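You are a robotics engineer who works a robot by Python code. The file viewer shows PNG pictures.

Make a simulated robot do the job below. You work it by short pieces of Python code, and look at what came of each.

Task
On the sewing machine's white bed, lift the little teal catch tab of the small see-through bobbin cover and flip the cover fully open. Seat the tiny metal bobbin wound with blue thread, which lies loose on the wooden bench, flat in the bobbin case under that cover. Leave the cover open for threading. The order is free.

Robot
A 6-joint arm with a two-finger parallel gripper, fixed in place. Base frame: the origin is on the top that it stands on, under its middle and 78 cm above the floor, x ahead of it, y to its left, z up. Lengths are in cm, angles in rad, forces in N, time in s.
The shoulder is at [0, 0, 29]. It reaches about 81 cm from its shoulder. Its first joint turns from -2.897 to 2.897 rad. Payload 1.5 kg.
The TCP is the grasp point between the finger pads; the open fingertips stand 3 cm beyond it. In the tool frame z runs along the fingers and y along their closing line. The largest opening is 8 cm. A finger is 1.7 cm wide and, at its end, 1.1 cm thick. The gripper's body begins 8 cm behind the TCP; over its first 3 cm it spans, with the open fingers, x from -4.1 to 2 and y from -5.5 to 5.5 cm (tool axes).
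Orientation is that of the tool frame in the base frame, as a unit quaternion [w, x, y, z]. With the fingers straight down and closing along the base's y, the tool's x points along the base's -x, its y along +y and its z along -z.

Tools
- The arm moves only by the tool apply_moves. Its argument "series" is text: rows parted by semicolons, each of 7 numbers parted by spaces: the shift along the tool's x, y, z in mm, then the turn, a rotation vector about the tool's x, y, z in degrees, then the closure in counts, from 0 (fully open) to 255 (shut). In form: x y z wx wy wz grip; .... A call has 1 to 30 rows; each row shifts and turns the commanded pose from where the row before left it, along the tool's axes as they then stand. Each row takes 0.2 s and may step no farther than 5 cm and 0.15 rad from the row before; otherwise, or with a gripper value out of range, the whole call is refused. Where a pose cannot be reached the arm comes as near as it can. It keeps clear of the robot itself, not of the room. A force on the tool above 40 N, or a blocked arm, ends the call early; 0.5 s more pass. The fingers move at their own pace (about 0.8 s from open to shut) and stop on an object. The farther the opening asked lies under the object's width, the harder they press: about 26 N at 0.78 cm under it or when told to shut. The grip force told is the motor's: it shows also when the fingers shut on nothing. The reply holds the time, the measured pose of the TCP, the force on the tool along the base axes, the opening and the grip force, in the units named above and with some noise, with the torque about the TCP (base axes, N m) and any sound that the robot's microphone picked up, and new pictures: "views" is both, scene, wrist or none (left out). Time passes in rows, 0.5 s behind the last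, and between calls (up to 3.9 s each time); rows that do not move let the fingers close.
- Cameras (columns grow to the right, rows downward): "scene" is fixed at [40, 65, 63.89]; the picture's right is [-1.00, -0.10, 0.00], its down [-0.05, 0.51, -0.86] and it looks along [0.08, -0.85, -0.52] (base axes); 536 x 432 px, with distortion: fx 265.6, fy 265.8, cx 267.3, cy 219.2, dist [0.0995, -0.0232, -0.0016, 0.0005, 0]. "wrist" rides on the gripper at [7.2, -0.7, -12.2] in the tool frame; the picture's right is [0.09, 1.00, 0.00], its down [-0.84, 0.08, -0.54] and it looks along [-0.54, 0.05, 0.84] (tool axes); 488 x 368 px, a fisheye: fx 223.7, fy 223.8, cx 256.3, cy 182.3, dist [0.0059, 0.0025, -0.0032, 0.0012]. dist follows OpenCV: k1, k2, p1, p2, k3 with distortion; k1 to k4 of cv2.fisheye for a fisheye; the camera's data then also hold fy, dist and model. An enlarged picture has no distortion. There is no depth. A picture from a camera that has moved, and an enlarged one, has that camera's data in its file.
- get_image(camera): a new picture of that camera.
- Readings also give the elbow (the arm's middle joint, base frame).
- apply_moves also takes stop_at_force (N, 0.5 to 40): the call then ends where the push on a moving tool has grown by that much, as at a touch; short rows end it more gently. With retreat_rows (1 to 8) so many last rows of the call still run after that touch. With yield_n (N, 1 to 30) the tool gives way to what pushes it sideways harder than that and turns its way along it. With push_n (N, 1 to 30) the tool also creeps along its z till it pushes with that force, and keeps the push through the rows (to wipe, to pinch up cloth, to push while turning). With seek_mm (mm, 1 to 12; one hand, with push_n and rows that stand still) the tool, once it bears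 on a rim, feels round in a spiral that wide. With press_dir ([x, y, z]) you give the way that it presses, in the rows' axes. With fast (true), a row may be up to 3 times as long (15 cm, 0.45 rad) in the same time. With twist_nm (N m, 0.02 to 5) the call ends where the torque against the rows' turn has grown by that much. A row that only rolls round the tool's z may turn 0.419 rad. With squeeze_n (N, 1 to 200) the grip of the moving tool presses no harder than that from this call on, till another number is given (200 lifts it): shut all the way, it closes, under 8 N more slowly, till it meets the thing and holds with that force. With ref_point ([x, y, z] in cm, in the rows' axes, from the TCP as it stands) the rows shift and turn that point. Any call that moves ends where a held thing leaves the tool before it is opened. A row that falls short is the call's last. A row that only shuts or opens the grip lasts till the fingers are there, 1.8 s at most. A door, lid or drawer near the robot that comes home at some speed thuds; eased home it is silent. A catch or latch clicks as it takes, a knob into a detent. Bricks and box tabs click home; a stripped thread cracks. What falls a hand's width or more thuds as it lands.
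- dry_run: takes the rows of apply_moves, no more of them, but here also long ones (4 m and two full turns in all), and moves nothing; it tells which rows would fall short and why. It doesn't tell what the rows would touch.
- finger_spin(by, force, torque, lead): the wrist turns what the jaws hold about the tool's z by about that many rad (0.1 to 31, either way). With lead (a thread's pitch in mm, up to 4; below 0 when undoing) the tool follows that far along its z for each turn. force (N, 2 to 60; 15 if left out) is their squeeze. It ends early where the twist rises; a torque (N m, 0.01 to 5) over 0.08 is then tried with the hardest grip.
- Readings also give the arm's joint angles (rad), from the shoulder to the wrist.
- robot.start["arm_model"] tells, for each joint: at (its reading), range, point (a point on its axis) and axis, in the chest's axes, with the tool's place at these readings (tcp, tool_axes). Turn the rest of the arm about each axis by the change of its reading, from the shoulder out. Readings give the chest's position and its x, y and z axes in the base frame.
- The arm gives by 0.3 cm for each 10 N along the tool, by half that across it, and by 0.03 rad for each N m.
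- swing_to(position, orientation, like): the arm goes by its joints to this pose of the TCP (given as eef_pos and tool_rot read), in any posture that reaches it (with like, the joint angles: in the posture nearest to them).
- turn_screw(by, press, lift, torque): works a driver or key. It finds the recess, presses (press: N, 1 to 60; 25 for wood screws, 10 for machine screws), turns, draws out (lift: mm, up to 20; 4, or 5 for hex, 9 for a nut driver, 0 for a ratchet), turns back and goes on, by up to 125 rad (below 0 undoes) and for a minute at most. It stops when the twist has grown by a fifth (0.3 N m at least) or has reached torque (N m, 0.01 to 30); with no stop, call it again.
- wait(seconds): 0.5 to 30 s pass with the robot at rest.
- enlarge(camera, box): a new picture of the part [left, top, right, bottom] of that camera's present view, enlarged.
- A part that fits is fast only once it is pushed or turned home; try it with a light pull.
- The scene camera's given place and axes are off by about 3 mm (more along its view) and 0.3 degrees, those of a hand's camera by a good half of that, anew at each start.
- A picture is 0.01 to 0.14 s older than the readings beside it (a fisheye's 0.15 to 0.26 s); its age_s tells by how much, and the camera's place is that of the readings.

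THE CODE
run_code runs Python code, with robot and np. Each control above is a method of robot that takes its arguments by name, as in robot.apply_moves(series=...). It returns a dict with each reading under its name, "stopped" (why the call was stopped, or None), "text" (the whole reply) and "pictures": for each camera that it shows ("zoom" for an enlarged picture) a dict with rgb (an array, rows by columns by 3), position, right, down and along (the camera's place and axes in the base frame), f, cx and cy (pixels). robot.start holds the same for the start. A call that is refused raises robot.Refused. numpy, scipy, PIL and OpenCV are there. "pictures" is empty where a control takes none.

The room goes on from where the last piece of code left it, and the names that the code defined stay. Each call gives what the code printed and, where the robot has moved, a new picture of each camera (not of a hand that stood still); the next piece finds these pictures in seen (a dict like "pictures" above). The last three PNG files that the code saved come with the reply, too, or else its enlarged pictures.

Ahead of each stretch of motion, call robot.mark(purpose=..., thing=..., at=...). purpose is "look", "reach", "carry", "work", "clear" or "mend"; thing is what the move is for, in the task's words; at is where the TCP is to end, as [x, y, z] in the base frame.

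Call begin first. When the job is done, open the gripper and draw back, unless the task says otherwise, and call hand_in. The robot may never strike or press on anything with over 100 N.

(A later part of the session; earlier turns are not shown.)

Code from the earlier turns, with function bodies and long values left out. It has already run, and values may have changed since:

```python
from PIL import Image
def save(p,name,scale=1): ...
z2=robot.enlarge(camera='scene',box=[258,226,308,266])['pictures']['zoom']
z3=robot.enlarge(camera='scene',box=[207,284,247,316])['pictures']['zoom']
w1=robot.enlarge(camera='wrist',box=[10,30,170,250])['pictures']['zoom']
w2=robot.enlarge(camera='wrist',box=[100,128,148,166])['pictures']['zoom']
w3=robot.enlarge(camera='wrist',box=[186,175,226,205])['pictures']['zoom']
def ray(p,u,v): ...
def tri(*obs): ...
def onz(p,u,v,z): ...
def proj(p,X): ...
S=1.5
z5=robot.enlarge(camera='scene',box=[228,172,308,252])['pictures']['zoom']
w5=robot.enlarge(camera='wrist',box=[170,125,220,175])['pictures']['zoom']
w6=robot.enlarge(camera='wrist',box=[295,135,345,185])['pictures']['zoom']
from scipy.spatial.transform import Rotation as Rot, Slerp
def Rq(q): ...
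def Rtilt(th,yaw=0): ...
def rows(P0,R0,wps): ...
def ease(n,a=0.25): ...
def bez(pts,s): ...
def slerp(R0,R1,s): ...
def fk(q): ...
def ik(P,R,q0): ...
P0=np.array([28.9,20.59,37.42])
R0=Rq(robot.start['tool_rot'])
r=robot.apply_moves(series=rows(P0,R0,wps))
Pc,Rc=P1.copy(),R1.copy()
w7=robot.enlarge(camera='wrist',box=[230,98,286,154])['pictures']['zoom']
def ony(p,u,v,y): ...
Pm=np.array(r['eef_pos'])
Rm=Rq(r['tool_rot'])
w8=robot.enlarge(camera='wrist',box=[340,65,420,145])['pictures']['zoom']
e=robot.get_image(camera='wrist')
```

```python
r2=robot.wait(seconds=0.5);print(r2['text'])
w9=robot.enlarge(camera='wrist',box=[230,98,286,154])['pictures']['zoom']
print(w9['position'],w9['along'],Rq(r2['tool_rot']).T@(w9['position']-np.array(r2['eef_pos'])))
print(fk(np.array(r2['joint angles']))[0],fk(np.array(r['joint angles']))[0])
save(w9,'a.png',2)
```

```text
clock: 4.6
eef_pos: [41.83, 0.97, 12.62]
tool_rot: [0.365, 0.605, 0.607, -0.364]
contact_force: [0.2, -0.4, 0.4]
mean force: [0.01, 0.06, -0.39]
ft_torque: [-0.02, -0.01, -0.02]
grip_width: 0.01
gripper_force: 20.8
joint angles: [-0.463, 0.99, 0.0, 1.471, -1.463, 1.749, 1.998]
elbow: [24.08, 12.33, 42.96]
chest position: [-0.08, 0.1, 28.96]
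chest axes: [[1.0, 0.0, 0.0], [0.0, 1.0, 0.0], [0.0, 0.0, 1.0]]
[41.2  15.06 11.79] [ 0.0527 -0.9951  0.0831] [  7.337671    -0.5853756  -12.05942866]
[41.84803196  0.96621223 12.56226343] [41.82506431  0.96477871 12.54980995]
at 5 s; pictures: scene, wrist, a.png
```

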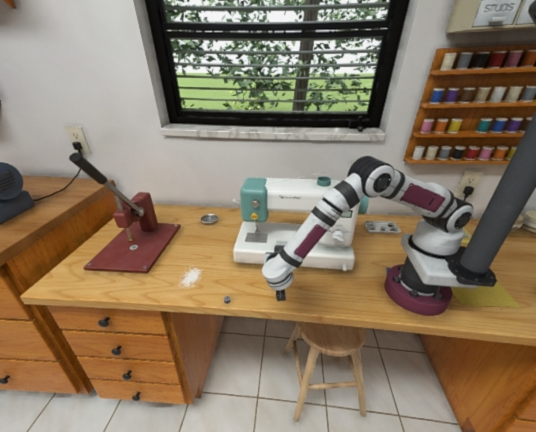

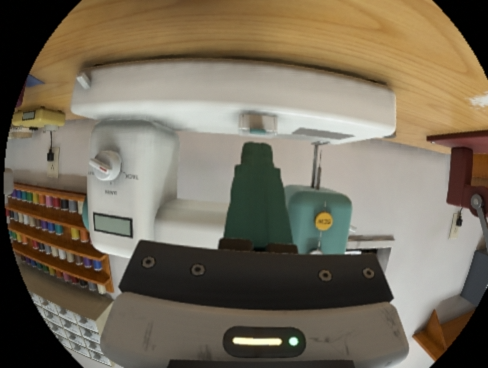

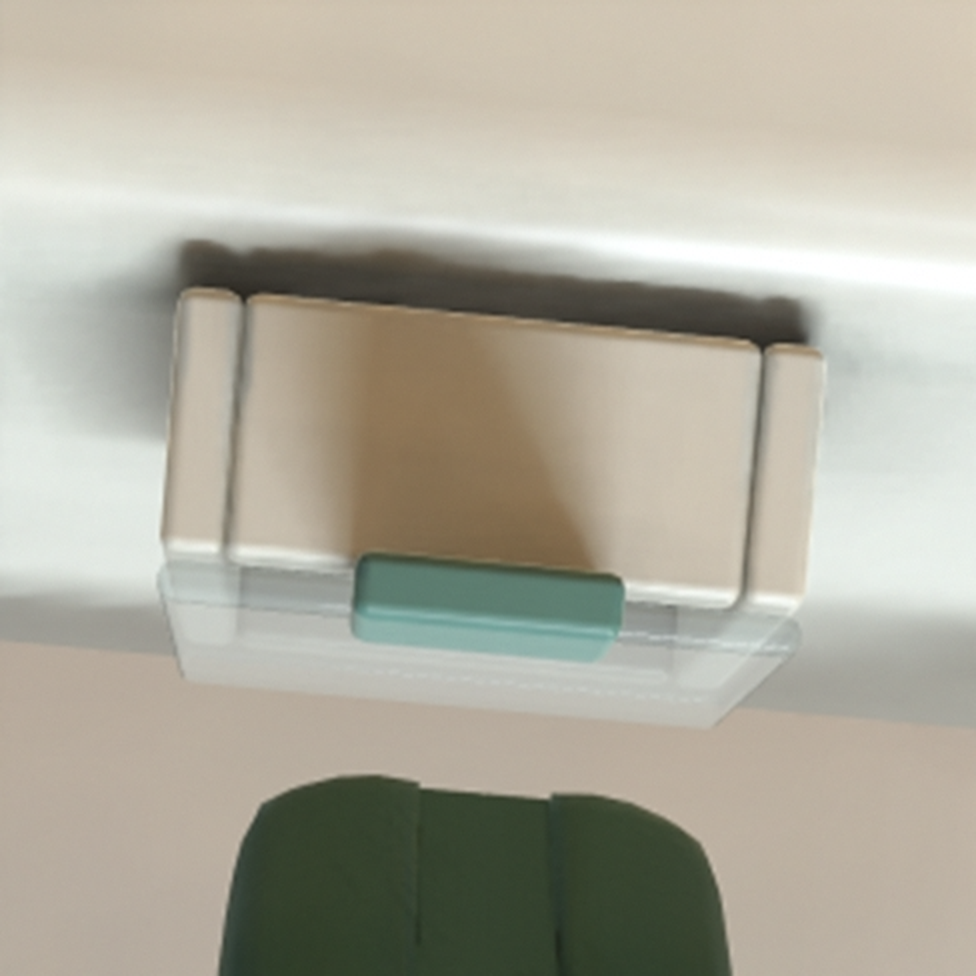

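```python
def camR(p): return np.array([p['right'],p['down'],p['along']]).T
Ms=[R0.T@camR(w2),Rq(r['tool_rot']).T@camR(w7),Rq(r2['tool_rot']).T@camR(w9)]
Mc=Rot.from_matrix(Ms).mean().as_matrix();print(np.round(Ms,4))
cm=np.array([7.2,-0.7,-12.2])
def fix(p,P,R):
    q=dict(p);q['position']=np.array(P)+R@cm;A=R@Mc;q['right'],q['down'],q['along']=A[:,0],A[:,1],A[:,2];return q
I=np.eye(3);O=np.zeros(3)
for p,s,X,obs in [(w5,1.5,[.85,-4,3],(495,240)),(w5,1.5,[-.85,-4,3],(506,483)),(w6,1.5,[.85,4,3],(228,231)),(w6,1.5,[-.85,4,3],(171,463)),(w9,2,[.85,0,3],(486,794))]:
    pr=proj(fix(p,O,I),X)*s;print(X,pr,obs,(np.array(obs)-pr)/s/p['f']*16.3)
P2=np.array(r2['eef_pos']);R2=Rq(r2['tool_rot'])
W2=fix(w2,P0,R0);W3=fix(w3,P0,R0);W9=fix(w9,P2,R2)
for n,a,b in [('cov back +x',(714,726),(257,480)),('cov back -x',(183,680),(197,293)),('cov front +x',(801,641),(476,495)),('cov front -x',(156,587),(432,312)),
 ('tab back +x',(603,660),(454,447)),('tab back -x',(351,639),(436,374)),('tab fr +x',(621,631),(514,451)),('tab fr -x',(351,608),(497,378)),
 ('base fr -x',(179,287),(476,283)),('base fr +x',(826,346),(522,459))]:
    print(n,tri((W9,a[0]/2,a[1]/2),(W2,b[0]/S,b[1]/S)))
print('tab low',ony(W9,356/2,552/2,-5.9),ony(W9,625/2,576/2,-5.9))
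print('rim',ony(W9,162/2,547/2,-7),ony(W9,805/2,602/2,-7),ony(W9,225/2,555/2,-7),ony(W9,743/2,600/2,-7))
print('bed bottom edge',onz(W2,577/S,0,1.2),onz(W2,732/S,690/S,1.2),onz(W2,577/S,0,1.6))
print('bobbin',onz(W3,370/S,388/S,1.15))
```

```text
[[[ 9.140e-02 -8.363e-01 -5.406e-01]
  [ 9.958e-01  7.600e-02  5.090e-02]
  [-1.500e-03 -5.430e-01  8.398e-01]]

 [[ 9.400e-02 -8.371e-01 -5.389e-01]
  [ 9.956e-01  7.880e-02  5.150e-02]
  [-6.000e-04 -5.413e-01  8.409e-01]]

 [[ 9.110e-02 -8.368e-01 -5.399e-01]
  [ 9.959e-01  7.640e-02  4.950e-02]
  [-2.000e-04 -5.422e-01  8.402e-01]]]
[0.85, -4, 3] [495.442465   245.01711776] (495, 240) [-0.0026411  -0.02994746]
[-0.85, -4, 3] [505.99718579 503.51383349] (506, 483) [ 1.67981821e-05 -1.22448223e-01]
[0.85, 4, 3] [225.43321991 231.61932593] (228, 231) [ 0.01532125 -0.00369679]
[-0.85, 4, 3] [164.91205341 477.96435934] (171, 463) [ 0.03633929 -0.0893231 ]
[0.85, 0, 3] [480.82998959 796.74178148] (486, 794) [ 0.02334511 -0.01238047]
cov back +x (array([ 43.83, -11.26,   8.84]), array([0.12, 0.12]))
cov back -x (array([ 39.94, -11.25,   8.82]), array([0.17, 0.17]))
cov front +x (array([43.83, -6.98,  8.78]), array([0.14, 0.14]))
cov front -x (array([39.92, -6.85,  8.81]), array([0.16, 0.16]))
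tab back +x (array([42.66, -7.01,  9.  ]), array([0.13, 0.13]))
tab back -x (array([41.11, -6.97,  9.  ]), array([0.14, 0.14]))
tab fr +x (array([42.65, -5.86,  8.98]), array([0.13, 0.13]))
tab fr -x (array([41.09, -5.81,  8.98]), array([0.14, 0.14]))
base fr -x (array([39.95, -6.96,  7.04]), array([0.12, 0.12]))
base fr +x (array([43.83, -6.97,  7.03]), array([0.14, 0.14]))
tab low [41.22 -5.9   8.72] [42.77 -5.9   8.72]
rim [40.07 -7.    8.62] [43.96 -7.    8.6 ] [40.45 -7.    8.64] [43.59 -7.    8.62]
bed bottom edge [35.69 -6.86  1.2 ] [52.74 -6.84  1.2 ] [35.58 -6.64  1.6 ]
bobbin [57.17  9.51  1.15]
at 5 s; pictures: none, as the robot has not moved
```

```python
Ct=np.array([-0.8,0,3.0])
def poseC(C,th):
    R=Rtilt(th);return np.array(C)-R@Ct,R
C0=Pc+Rc@Ct;X=42.02
wps=[(*poseC(bez([C0,[X,-3.6,8.1],[X,-6.42,8.0]],s),62+2*s),255) for s in ease(8,0.35)]
robot.mark(purpose='reach',thing='teal catch tab of the bobbin cover',at=wps[-1][0].tolist())
r=robot.apply_moves(series=rows(Pc,Rc,wps));print(r['text']);Pc,Rc=wps[-1][:2]
print('cmd',Pc,'C',np.array(r['eef_pos'])+Rq(r['tool_rot'])@Ct)
H=np.array([X,-11.2,8.7])
def arc(phi,rad=4.75):
    a=np.radians(phi);return poseC(H+rad*np.array([0,np.cos(a),np.sin(a)]),64-16*max(phi,0)/95)
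if not r['stopped'] and np.linalg.norm(r['contact_force'])<3:
    wps=[(*arc(-6+100*s),255) for s in ease(22,0.15)]
    robot.mark(purpose='work',thing='teal catch tab of the bobbin cover',at=wps[-1][0].tolist())
    r=robot.apply_moves(series=rows(Pc,Rc,wps),stop_at_force=15);print(r['text']);Pc,Rc=wps[-1][:2]
    print('cmd',Pc,'C',np.array(r['eef_pos'])+Rq(r['tool_rot'])@Ct)
def wz(box):
    return fix(robot.enlarge(camera='wrist',box=box)['pictures']['zoom'],np.array(r['eef_pos']),Rq(r['tool_rot']))
W10=wz([200,55,315,170]);save(W10,'a.png',2)
```

```text
clock: 6.6
eef_pos: [42.03, -3.23, 8.56]
tool_rot: [0.377, 0.599, 0.6, -0.374]
contact_force: [-0.2, 0.4, -0.3]
ft_torque: [-0.03, 0.01, 0.01]
grip_width: 0.01
gripper_force: 20.2
joint angles: [-0.38, 1.079, 0.0, 1.504, -1.515, 1.649, 2.122]
elbow: [25.92, 10.53, 40.68]
joints allow a turn about the tool's z of: [0.873, -5.061]
chest position: [-0.08, 0.1, 28.96]
chest axes: [[1.0, 0.0, 0.0], [0.0, 1.0, 0.0], [0.0, 0.0, 1.0]]
cmd [42.02       -3.37292094  8.5960782 ] C [42.04219097 -6.27832425  7.97044878]
clock: 11.4
eef_pos: [42.15, -8.89, 14.87]
tool_rot: [0.29, 0.644, 0.645, -0.291]
contact_force: [1.1, 0.4, 0.3]
ft_torque: [0.0, -0.04, 0.02]
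grip_width: 0.01
gripper_force: 20.7
joint angles: [-0.187, 0.74, 0.0, 1.7, -1.323, 1.347, 1.986]
elbow: [22.14, 4.24, 49.17]
joints allow a turn about the tool's z of: [0.873, -4.887]
chest position: [-0.08, 0.1, 28.96]
chest axes: [[1.0, 0.0, 0.0], [0.0, 1.0, 0.0], [0.0, 0.0, 1.0]]
cmd [42.02       -8.76246309 14.84317215] C [ 42.14937171 -11.66758613  13.48255095]
at 11 s; pictures: scene, wrist, a.png
```

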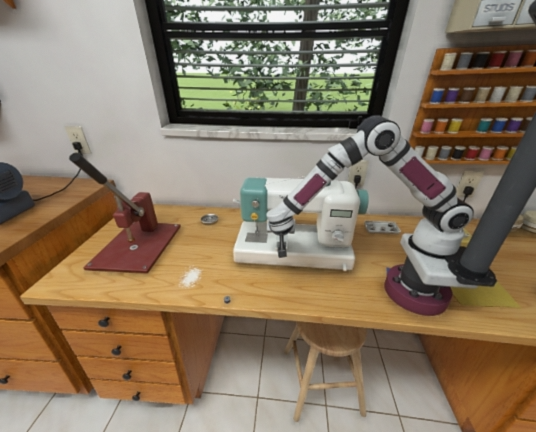

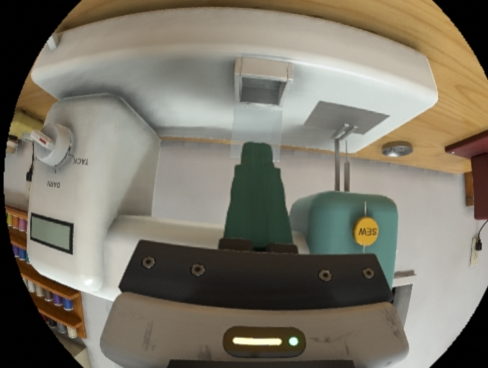

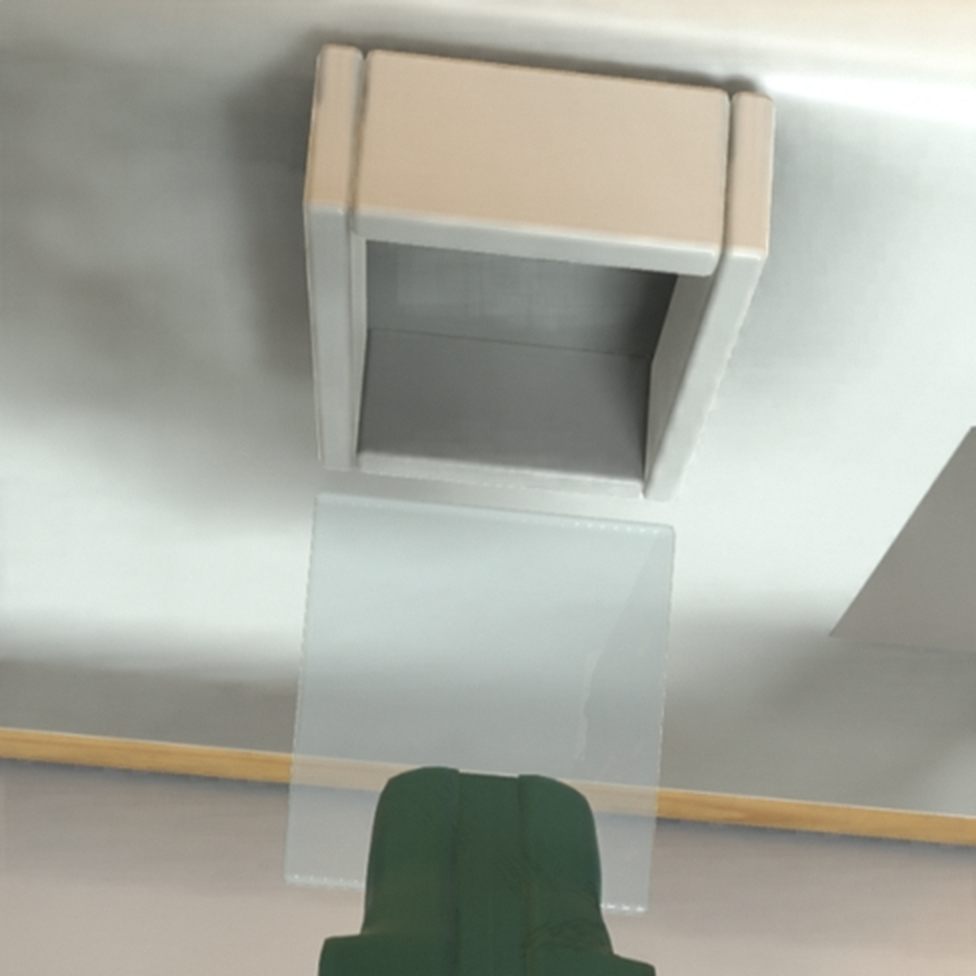

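```python
def pair(p,a,b,w=3.9,s=2):
    o,d1=ray(p,a[0]/s,a[1]/s);o,d2=ray(p,b[0]/s,b[1]/s)
    t=np.linalg.lstsq(np.array([-d1,d2]).T,np.array([w,0,0]),rcond=None)[0]
    return np.round(o+t[0]*d1,2),np.round(o+t[1]*d2,2)
print(W10['position'])
print('cover top',pair(W10,(285,882),(647,912)));print('cover bottom',pair(W10,(316,496),(675,528)))
print('rim front',pair(W10,(304,207),(769,255)),onz(W10,304/2,207/2,8.6),onz(W10,769/2,255/2,8.6))
print('rim back',pair(W10,(319,467),(674,499)),onz(W10,321/2,468/2,8.6),onz(W10,672/2,500/2,8.6))
print('inner',[onz(W10,u/2,v/2,8.6) for u,v in[(355,238),(712,276),(358,451),(644,480)]])
print('floor back',pair(W10,(369,329),(651,358),3.1))
print('base front',pair(W10,(319,46),(775,96)))
for ph in(90,95,100,105,110,120):
    a=np.radians(ph);print(ph,[np.round(proj(W10,[x,-11.2+4.25*np.cos(a),8.7+4.25*np.sin(a)])*2) for x in(40.05,43.95)])
```

```text
[41.44517279  5.01883265 17.55655784]
cover top (array([ 40.14, -11.95,  13.14]), array([ 44.04, -11.95,  13.13]))
cover bottom (array([ 40.13, -11.45,   8.98]), array([ 44.03, -11.44,   8.96]))
rim front (array([40.14, -7.31,  8.61]), array([44.04, -7.3 ,  8.6 ])) [40.14 -7.32  8.6 ] [44.04 -7.31  8.6 ]
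rim back (array([ 40.12, -11.59,   8.57]), array([ 44.02, -11.58,   8.55])) [ 40.15 -11.56   8.6 ] [ 43.99 -11.51   8.6 ]
inner [array([40.56, -7.65,  8.6 ]), array([43.63, -7.66,  8.6 ]), array([ 40.55, -11.13,   8.6 ]), array([ 43.62, -11.15,   8.6 ])]
floor back (array([ 40.54, -11.34,   7.05]), array([ 43.64, -11.34,   7.05]))
base front (array([40.14, -7.34,  7.09]), array([44.04, -7.33,  7.09]))
90 [array([274., 845.]), array([652., 877.])]
95 [array([277., 853.]), array([646., 885.])]
100 [array([279., 858.]), array([641., 889.])]
105 [array([282., 860.]), array([636., 890.])]
110 [array([284., 859.]), array([631., 889.])]
120 [array([290., 849.]), array([624., 877.])]
at 11 s; pictures: none, as the robot has not moved
```

```python
import cv2
r=robot.wait(seconds=0.5);print(r['text'])
W11=wz([200,55,315,170]);save(W11,'a.png',2)
z5b=robot.enlarge(camera='scene',box=[228,172,308,252])['pictures']['zoom']
def g(p): return cv2.cvtColor(np.asarray(p['rgb']).astype(np.uint8),cv2.COLOR_RGB2GRAY).astype(np.float32)
def shift(a,b,box):
    l,t,rr,bb=box;A=g(a)[t:bb,l:rr];B=g(b)[t:bb,l:rr]
    return cv2.findTransformECC(A,B,np.eye(2,3,dtype=np.float32),cv2.MOTION_TRANSLATION)[1][:,2]
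print(shift(z5,z5b,(70,20,250,280)),shift(W10,W11,(140,10,400,240)),shift(W10,W11,(130,400,175,460)))
```

```text
clock: 11.9
eef_pos: [42.14, -8.87, 14.86]
tool_rot: [0.29, 0.644, 0.645, -0.291]
contact_force: [0.5, -0.3, -0.6]
mean force: [0.06, 0.06, -0.15]
ft_torque: [0.01, 0.01, -0.01]
grip_width: 0.01
gripper_force: 20.7
joint angles: [-0.187, 0.74, 0.0, 1.7, -1.323, 1.347, 1.986]
elbow: [22.14, 4.24, 49.17]
chest position: [-0.08, 0.1, 28.96]
chest axes: [[1.0, 0.0, 0.0], [0.0, 1.0, 0.0], [0.0, 0.0, 1.0]]
[-0.03086175 -0.00492131] [1.1190948 2.1630023] [-1.723428   2.5506501]
at 12 s; pictures: scene, wrist, a.png
```

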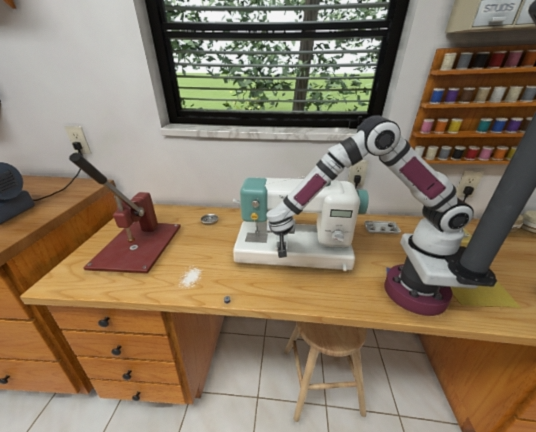

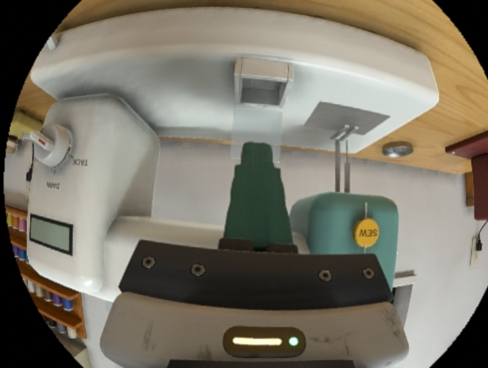

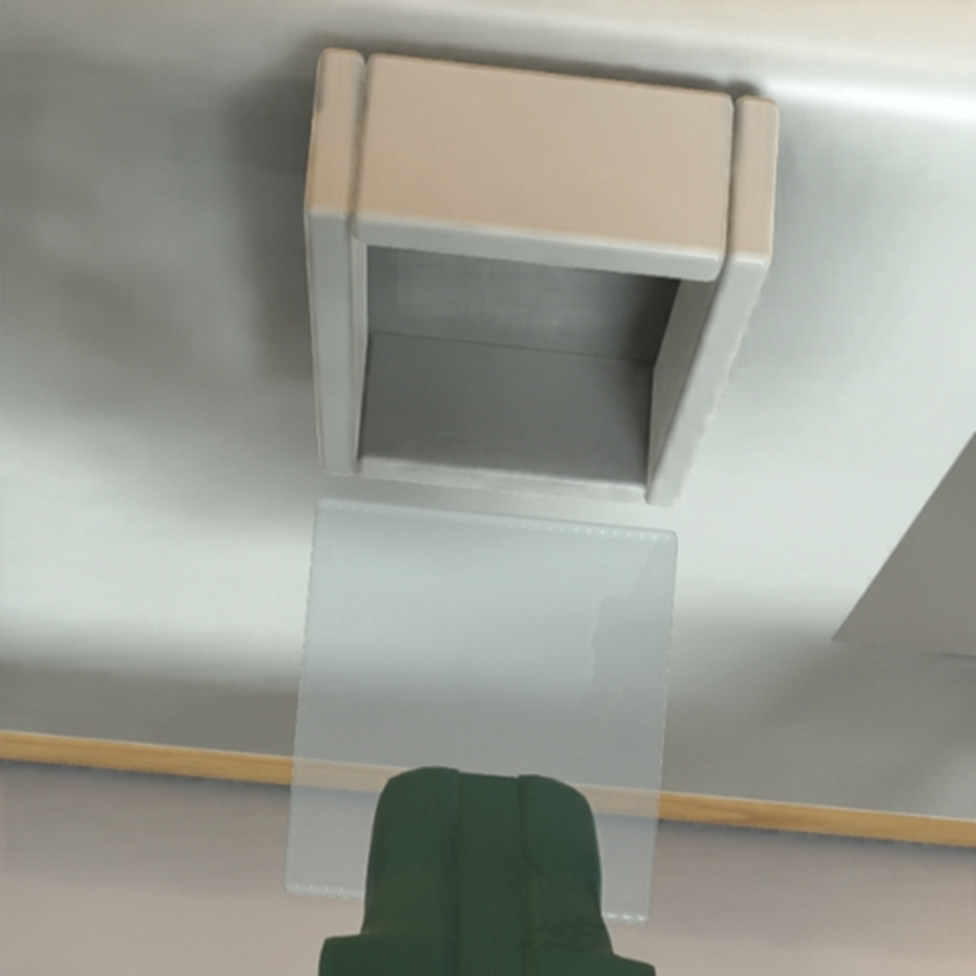

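```python
print('rim front',pair(W11,(306,211),(772,259)),'back',pair(W11,(321,471),(677,503)))
print('cover',pair(W11,(285,888),(648,918)),pair(W11,(318,501),(678,533)))
C0=Pc+Rc@Ct
H=np.array([X,-11.3,8.8]);v=C0-H;ph0=np.degrees(np.arctan2(v[2],v[1]));r0=np.linalg.norm(v);print(ph0,r0)
th0=64-16*94/95
wps=[]
for i in range(1,31):
    a=np.radians(ph0+1.45*i);rad=r0+(4.8-r0)*min(1,i/8)
    wps.append((*poseC(H+rad*np.array([0,np.cos(a),np.sin(a)]),th0-5*i/30),255))
robot.mark(purpose='work',thing='bobbin cover',at=wps[15][0].tolist())
r=robot.apply_moves(series=rows(Pc,Rc,wps),stop_at_force=2.5);print(r['text'])
Cm=np.array(r['eef_pos'])+Rq(r['tool_rot'])@Ct;v=Cm-H
print('C',Cm,np.degrees(np.arctan2(v[2],v[1])))
W12=wz([200,35,330,165]);save(W12,'a.png',2)
```

```text
rim front (array([40.16, -7.26,  8.65]), array([44.06, -7.26,  8.64])) back (array([ 40.14, -11.53,   8.63]), array([ 44.04, -11.51,   8.61]))
cover (array([ 40.13, -11.89,  13.2 ]), array([ 44.03, -11.89,  13.2 ])) (array([ 40.15, -11.39,   9.05]), array([ 44.05, -11.38,   9.02]))
92.85528068572462 4.644194817424891
clock: 13.7
eef_pos: [42.03, -9.34, 14.84]
tool_rot: [0.284, 0.646, 0.649, -0.286]
contact_force: [0.6, -0.1, -0.4]
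ft_torque: [0.01, 0.0, 0.01]
grip_width: 0.01
gripper_force: 19.8
joint angles: [-0.169, 0.726, 0.0, 1.707, -1.307, 1.326, 1.972]
elbow: [21.74, 4.04, 49.55]
joints allow a turn about the tool's z of: [1.047, -4.887]
chest position: [-0.08, 0.1, 28.96]
chest axes: [[1.0, 0.0, 0.0], [0.0, 1.0, 0.0], [0.0, 0.0, 1.0]]
stopped in row 6: the force on the tool changed by as much as was asked; the commanded pose now lies on the row's line, as far along as the tool got
C [ 42.03137866 -12.09264868  13.40371196] 99.76917494934352
at 14 s; pictures: scene, wrist, a.png
```

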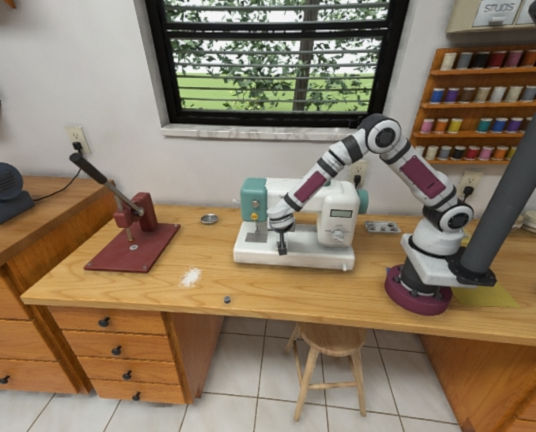

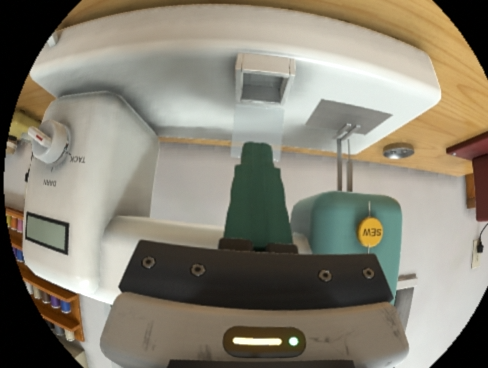

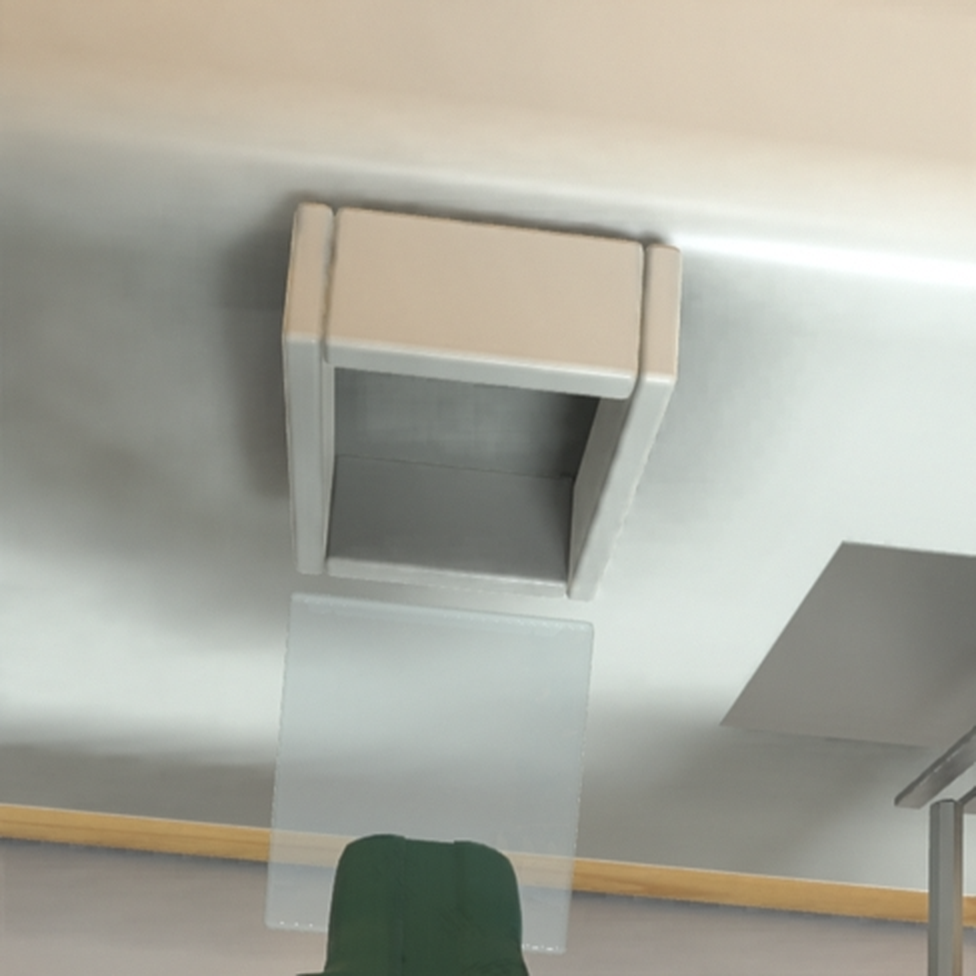

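```python
print('rim front',pair(W12,(283,335),(676,378)),'back',pair(W12,(295,572),(595,600)))
print('cover',pair(W12,(265,926),(566,952)),pair(W12,(292,595),(594,623)))
def cmd_after_stop(Pprev,Rprev,wps,r):
    Pm=np.array(r['eef_pos']);best=None;L=[(Pprev,Rprev,0)]+wps
    for a,b in zip(L,L[1:]):
        d=b[0]-a[0];t=np.clip((Pm-a[0])@d/max(d@d,1e-9),0,1);p=a[0]+t*d;e=np.linalg.norm(p-Pm)
        if best is None or e<best[0]: best=(e,p,slerp(a[1],b[1],t))
    return best[1],best[2]
Pc,Rc=cmd_after_stop(Pc,Rc,wps,r);print(Pc,[np.round(w[0],2) for w in wps[3:7]])
wps=wps[5:]
r=robot.apply_moves(series=rows(Pc,Rc,wps),stop_at_force=4.5);print(r['text'])
Pc,Rc=cmd_after_stop(Pc,Rc,wps,r) if r['stopped'] else wps[-1][:2]
Cm=np.array(r['eef_pos'])+Rq(r['tool_rot'])@Ct;v=Cm-H
print('C',Cm,np.degrees(np.arctan2(v[2],v[1])))
W13=wz([200,35,330,165]);save(W13,'a.png',2)
```

```text
rim front (array([40.07, -7.26,  8.49]), array([43.97, -7.25,  8.49])) back (array([ 40.08, -11.46,   8.55]), array([ 43.98, -11.45,   8.53]))
cover (array([ 40.07, -12.19,  13.07]), array([ 43.97, -12.19,  13.07])) (array([ 40.07, -11.41,   8.91]), array([ 43.97, -11.39,   8.88]))
[42.02       -9.33571142 14.90993354] [array([42.02, -9.26, 14.91]), array([42.02, -9.38, 14.91]), array([42.02, -9.51, 14.92]), array([42.02, -9.64, 14.92])]
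clock: 14.7
eef_pos: [42.03, -9.35, 14.89]
tool_rot: [0.283, 0.647, 0.649, -0.282]
contact_force: [-0.6, 0.5, -0.7]
ft_torque: [0.0, 0.02, 0.01]
grip_width: 0.01
gripper_force: 20.0
joint angles: [-0.168, 0.721, 0.0, 1.71, -1.302, 1.316, 1.976]
elbow: [21.57, 3.47, 49.76]
joints allow a turn about the tool's z of: [1.047, -4.887]
chest position: [-0.08, 0.1, 28.96]
chest axes: [[1.0, 0.0, 0.0], [0.0, 1.0, 0.0], [0.0, 0.0, 1.0]]
stopped in row 3: the force on the tool changed by as much as was asked; the commanded pose now lies on the row's line, as far along as the tool got
C [ 42.03890474 -12.09245159  13.4343627 ] 99.70342912716879
at 15 s; pictures: scene, wrist, a.png
```

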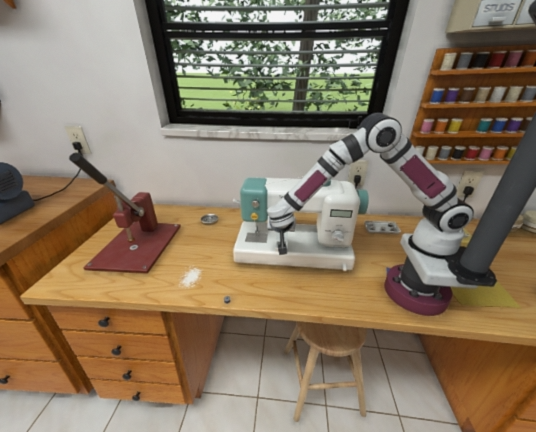

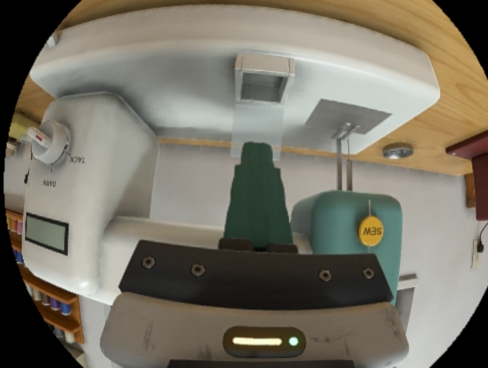

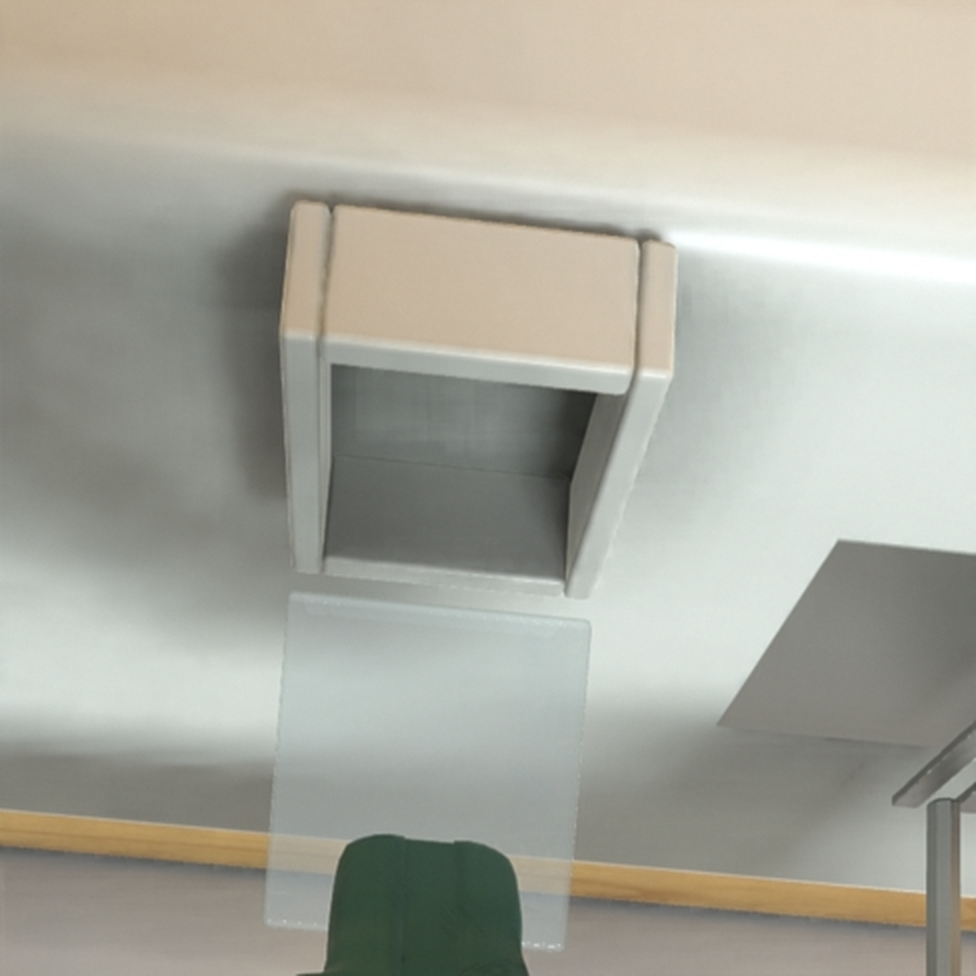

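```python
print('scene bias at case',onz(z2,186,235,8.82)-[43.98,-7.2,8.82],onz(z2,312,241,8.82)-[40.08,-7.2,8.82])
B=np.array([57.25,9.35,1.15])
Rg=Rtilt(12,55)
G=np.array([0.2,0,2.6])   # place of the bobbin's top centre in the tool frame
Pg=B-Rg@G;Ppre=Pg+[-0.6,-0.3,3.2]
wps=[(bez([Pc,Pc+[1,12,2],Ppre+[-3,-2,7],Ppre],s),slerp(Rc,Rg,s),255-135*np.clip((s-0.12)/0.5,0,1)) for s in ease(17,0.3)]
q=np.array(r['joint angles'])
for p,rr,gg in wps+[(Pg,Rg,0)]:
    q,c=ik(p,rr,q);print(np.round(p,1),np.round(q,2),round(c,3),np.round(p+rr@[-4.1,0,-8],1))
d=robot.dry_run(series=rows(Pc,Rc,wps+[(Pg,Rg,120)]))['text'];print(d)
if 'every row' in d:
    robot.mark(purpose='reach',thing='bobbin wound with blue thread',at=Pg.tolist())
    r=robot.apply_moves(series=rows(Pc,Rc,wps+[wps[-1]]));print(r['text']);Pc,Rc=wps[-1][:2];print(Pc)
    W14=wz([215,80,300,165]);save(W14,'a.png',2)
    z7=robot.enlarge(camera='scene',box=[258,218,308,262])['pictures']['zoom'];save(z7,'b.png',1.5)
```

```text
scene bias at case [ 0.36 -0.18  0.  ] [ 0.27 -0.26  0.  ]
[42.  -9.1 15. ] [-0.18  0.72 -0.    1.71 -1.3   1.32  1.97] 0.0 [42.  -6.  23.4]
[42.1 -8.2 15.1] [-0.19  0.71  0.    1.71 -1.29  1.31  1.95] 0.0 [42.1 -5.2 23.6]
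[42.4 -6.8 15.3] [-0.21  0.7  -0.    1.71 -1.26  1.3   1.92] 0.0 [42.4 -4.  23.8]
[42.9 -5.  15.4] [-0.24  0.69 -0.    1.7  -1.22  1.29  1.86] 0.0 [42.9 -2.5 24.1]
[43.7 -2.8 15.5] [-0.27  0.69 -0.    1.67 -1.17  1.27  1.79] 0.0 [43.7 -0.7 24.3]
[44.8 -0.7 15.4] [-0.29  0.7  -0.    1.62 -1.11  1.24  1.7 ] 0.0 [44.9  1.  24.2]
[46.2  1.3 15.1] [-0.31  0.72 -0.    1.57 -1.05  1.21  1.6 ] 0.0 [46.4  2.5 24. ]
[47.7  2.9 14.6] [-0.31  0.75  0.    1.5  -0.99  1.18  1.5 ] 0.0 [48.   3.8 23.6]
[49.2  4.4 13.9] [-0.31  0.78 -0.    1.43 -0.92  1.15  1.38] 0.0 [49.7  4.9 22.9]
[50.8  5.7 13. ] [-0.3   0.83  0.    1.36 -0.85  1.12  1.26] 0.0 [51.5  5.8 22. ]
[52.3  6.7 12. ] [-0.29  0.88  0.    1.28 -0.77  1.1   1.13] 0.0 [53.3  6.5 20.9]
[53.7  7.6 10.7] [-0.27  0.94  0.    1.19 -0.69  1.09  1.  ] 0.0 [54.9  7.  19.6]
[54.8  8.3  9.5] [-0.25  0.99 -0.    1.12 -0.62  1.08  0.88] 0.0 [56.3  7.4 18.3]
[55.6  8.8  8.4] [-0.24  1.04 -0.    1.06 -0.56  1.08  0.78] 0.0 [57.2  7.7 17.2]
[56.   9.   7.6] [-0.23  1.07  0.    1.02 -0.52  1.08  0.71] 0.0 [57.8  7.8 16.3]
[56.3  9.2  7.1] [-0.23  1.09  0.    1.   -0.49  1.08  0.66] 0.0 [58.2  7.9 15.8]
[56.4  9.2  6.9] [-0.22  1.09  0.    0.99 -0.49  1.08  0.65] 0.0 [58.3  7.9 15.6]
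[57.   9.5  3.7] [-0.23  1.19  0.    0.92 -0.48  1.05  0.67] 0.0 [58.9  8.2 12.4]
every row is in reach
clock: 18.4
eef_pos: [56.39, 9.36, 7.07]
tool_rot: [0.1, 0.299, 0.949, -0.028]
contact_force: [-0.4, -0.3, -0.3]
ft_torque: [0.0, -0.02, -0.04]
grip_width: 4.15
gripper_force: 0.1
joint angles: [-0.223, 1.087, 0.0, 1.0, -0.478, 1.073, 0.649]
elbow: [27.57, 6.06, 40.2]
joints allow a turn about the tool's z of: [2.269, -3.665]
chest position: [-0.08, 0.1, 28.96]
chest axes: [[1.0, 0.0, 0.0], [0.0, 1.0, 0.0], [0.0, 0.0, 1.0]]
[56.36744098  9.24784996  6.9347661 ]
at 18 s; pictures: scene, wrist, a.png, b.png
```

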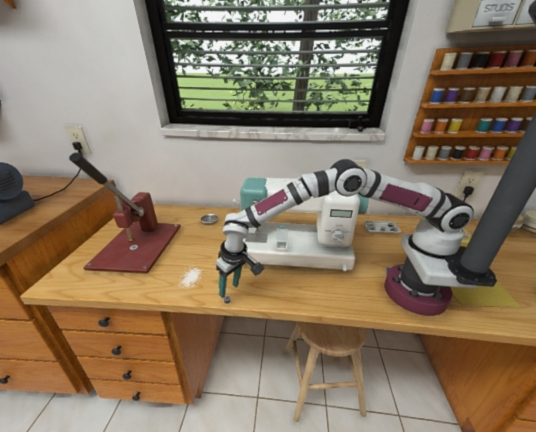

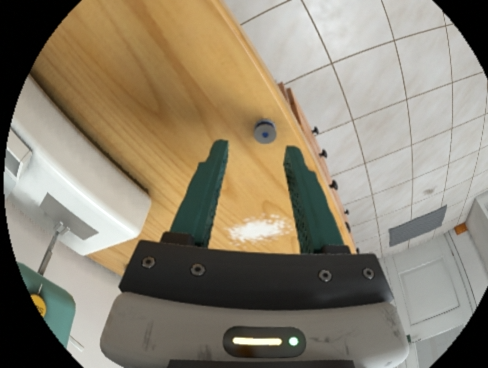

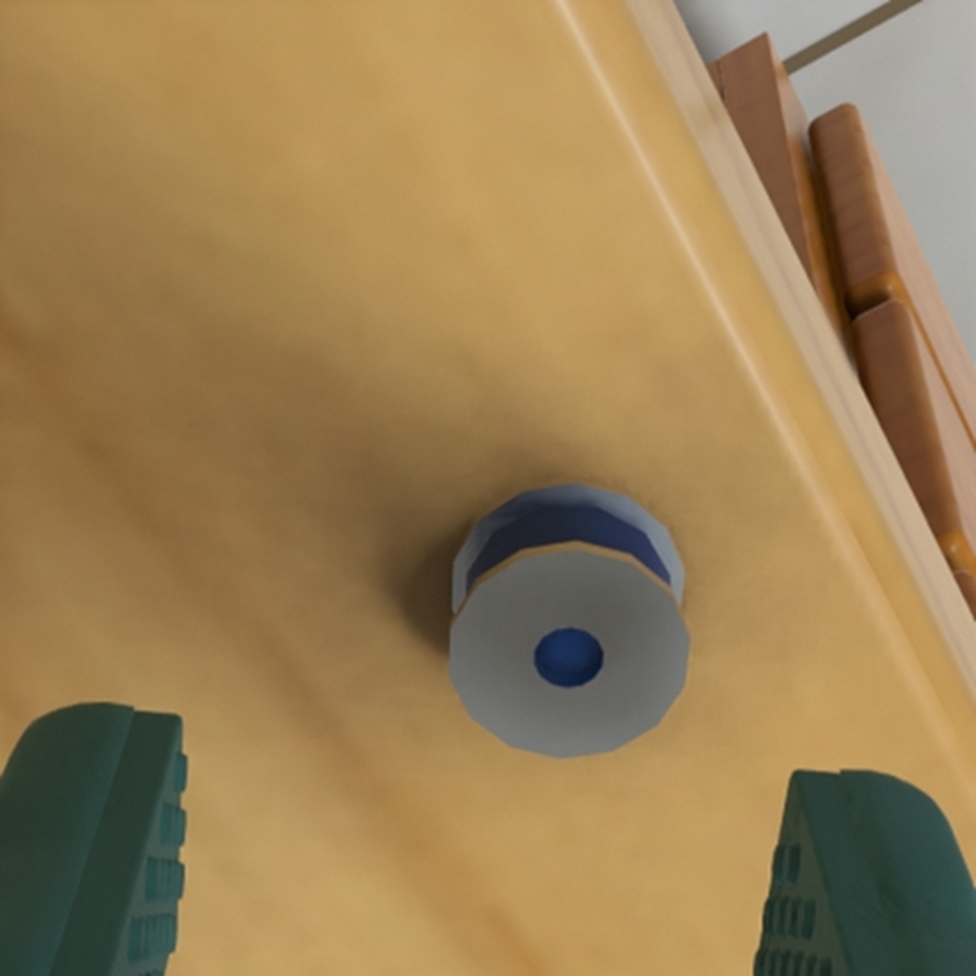

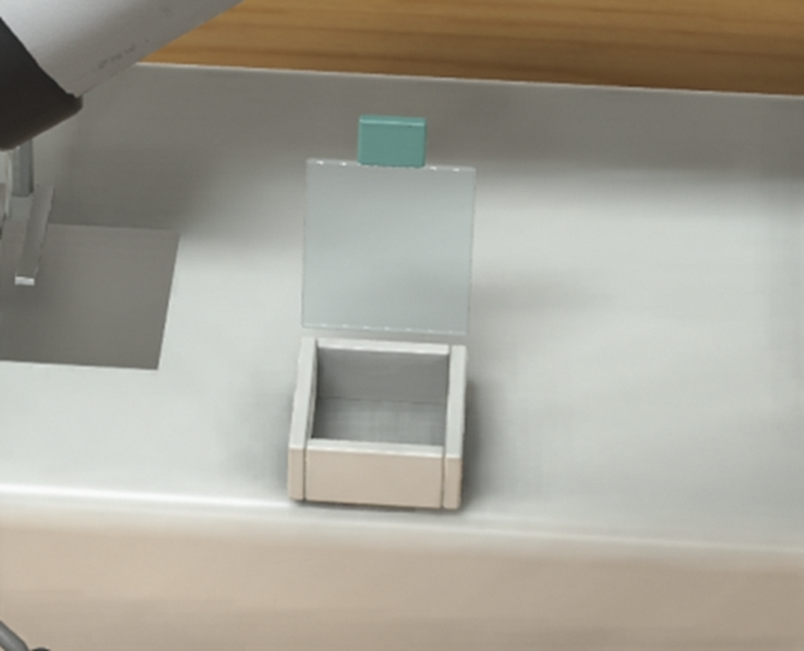

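```python
for h in (1.0,1.1,1.2,1.3):
    print(h,onz(W14,568/2,657/2,h),np.linalg.norm(onz(W14,449/2,650/2,h)-onz(W14,690/2,650/2,h)),onz(W14,572/2,549/2,h),onz(W14,572/2,484/2,0))
print(tri((W14,568/2,657/2),(z3,267,196)),tri((W14,568/2,657/2),(W3,370/S,388/S)))
Pm=np.array(r['eef_pos']);Rm=Rq(r['tool_rot'])
print([proj(W14,Pm+Rm@[.85,y,3])*2 for y in(-2.075,2.075)])
print(np.degrees(Rot.from_matrix(Rc.T@Rm).as_rotvec()),Pm-Pc)
z8=robot.enlarge(camera='scene',box=[203,272,249,310])['pictures']['zoom'];save(z8,'a.png',2)
print([np.round(proj(z8,Pm+Rm@[x,y,3])*2) for y in(-2.075,2.075) for x in(-.85,.85)],proj(z8,onz(W14,568/2,657/2,1.15))*2)
```

```text
1.0 [57.57  9.47  1.  ] 1.9833809518093086 [56.71  9.97  1.  ] [56.7 10.   0. ]
1.1 [57.51  9.5   1.1 ] 1.9697715603592219 [56.65 10.    1.1 ] [56.7 10.   0. ]
1.2 [57.46  9.53  1.2 ] 1.9610456394485056 [56.6  10.02  1.2 ] [56.7 10.   0. ]
1.3 [57.4   9.56  1.3 ] 1.9474342094150454 [56.55 10.05  1.3 ] [56.7 10.   0. ]
(array([57.56,  9.48,  1.37]), array([0.19, 0.19])) (array([58.32,  9.13, -0.37]), array([0.05, 0.05]))
[array([190.90434057, 718.69018171]), array([781.04201831, 769.68126949])]
[-0.38600555  0.08954506  0.01656369] [0.02255902 0.11215004 0.1352339 ]
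[array([682., 313.]), array([771., 392.]), array([445., 490.]), array([534., 574.])] [574.84343989 627.79585137]
at 18 s; pictures: a.png
```

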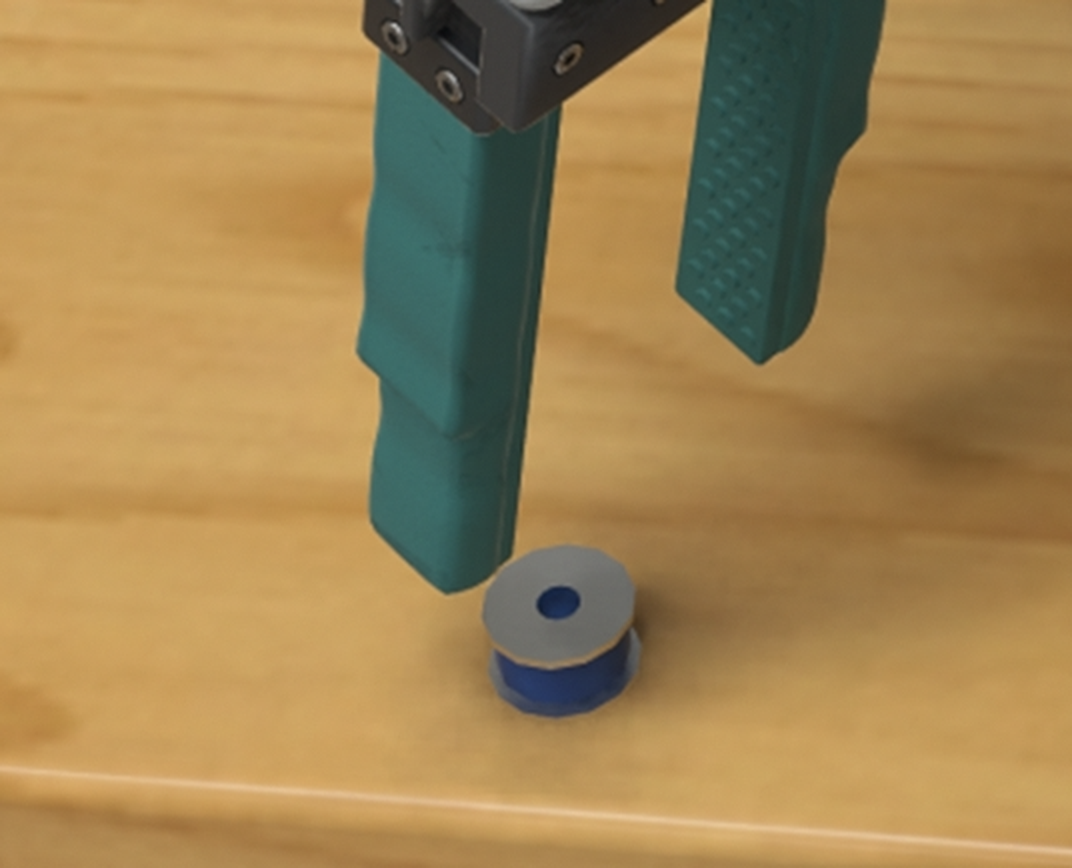

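```python
B=np.array([57.54,9.49,1.1]);G=np.array([0.15,0,2.5])
Pg=B-Rg@G
wps=[(bez([Pc,Pg+[0,0,1.3],Pg],s),Rg,120+20*s) for s in ease(6,0.4)]
robot.mark(purpose='reach',thing='bobbin wound with blue thread',at=Pg.tolist())
r=robot.apply_moves(series=rows(Pc,Rc,wps));Pc,Rc=wps[-1][:2]
Pm=np.array(r['eef_pos']);Rm=Rq(r['tool_rot']);gb=Rm.T@(B-Pm);print(Pm,Pc,gb,r['contact_force'])
if 2.35<gb[2]<2.7 and abs(gb[0])<0.4 and abs(gb[1])<0.3:
    r=robot.apply_moves(series='0 0 0 0 0 0 255',squeeze_n=12);print(r['text'])
W15=wz([220,115,295,190]);save(W15,'a.png',2)
z9=robot.enlarge(camera='scene',box=[203,272,249,310])['pictures']['zoom'];save(z9,'b.png',2)
```

```text
[57.51  9.65  3.75] [57.23440952  9.70397675  3.57655576] [ 0.42967109 -0.1249718   2.61701448] [0.7, -0.1, 0.3]
at 20 s; pictures: scene, wrist, a.png, b.png
```

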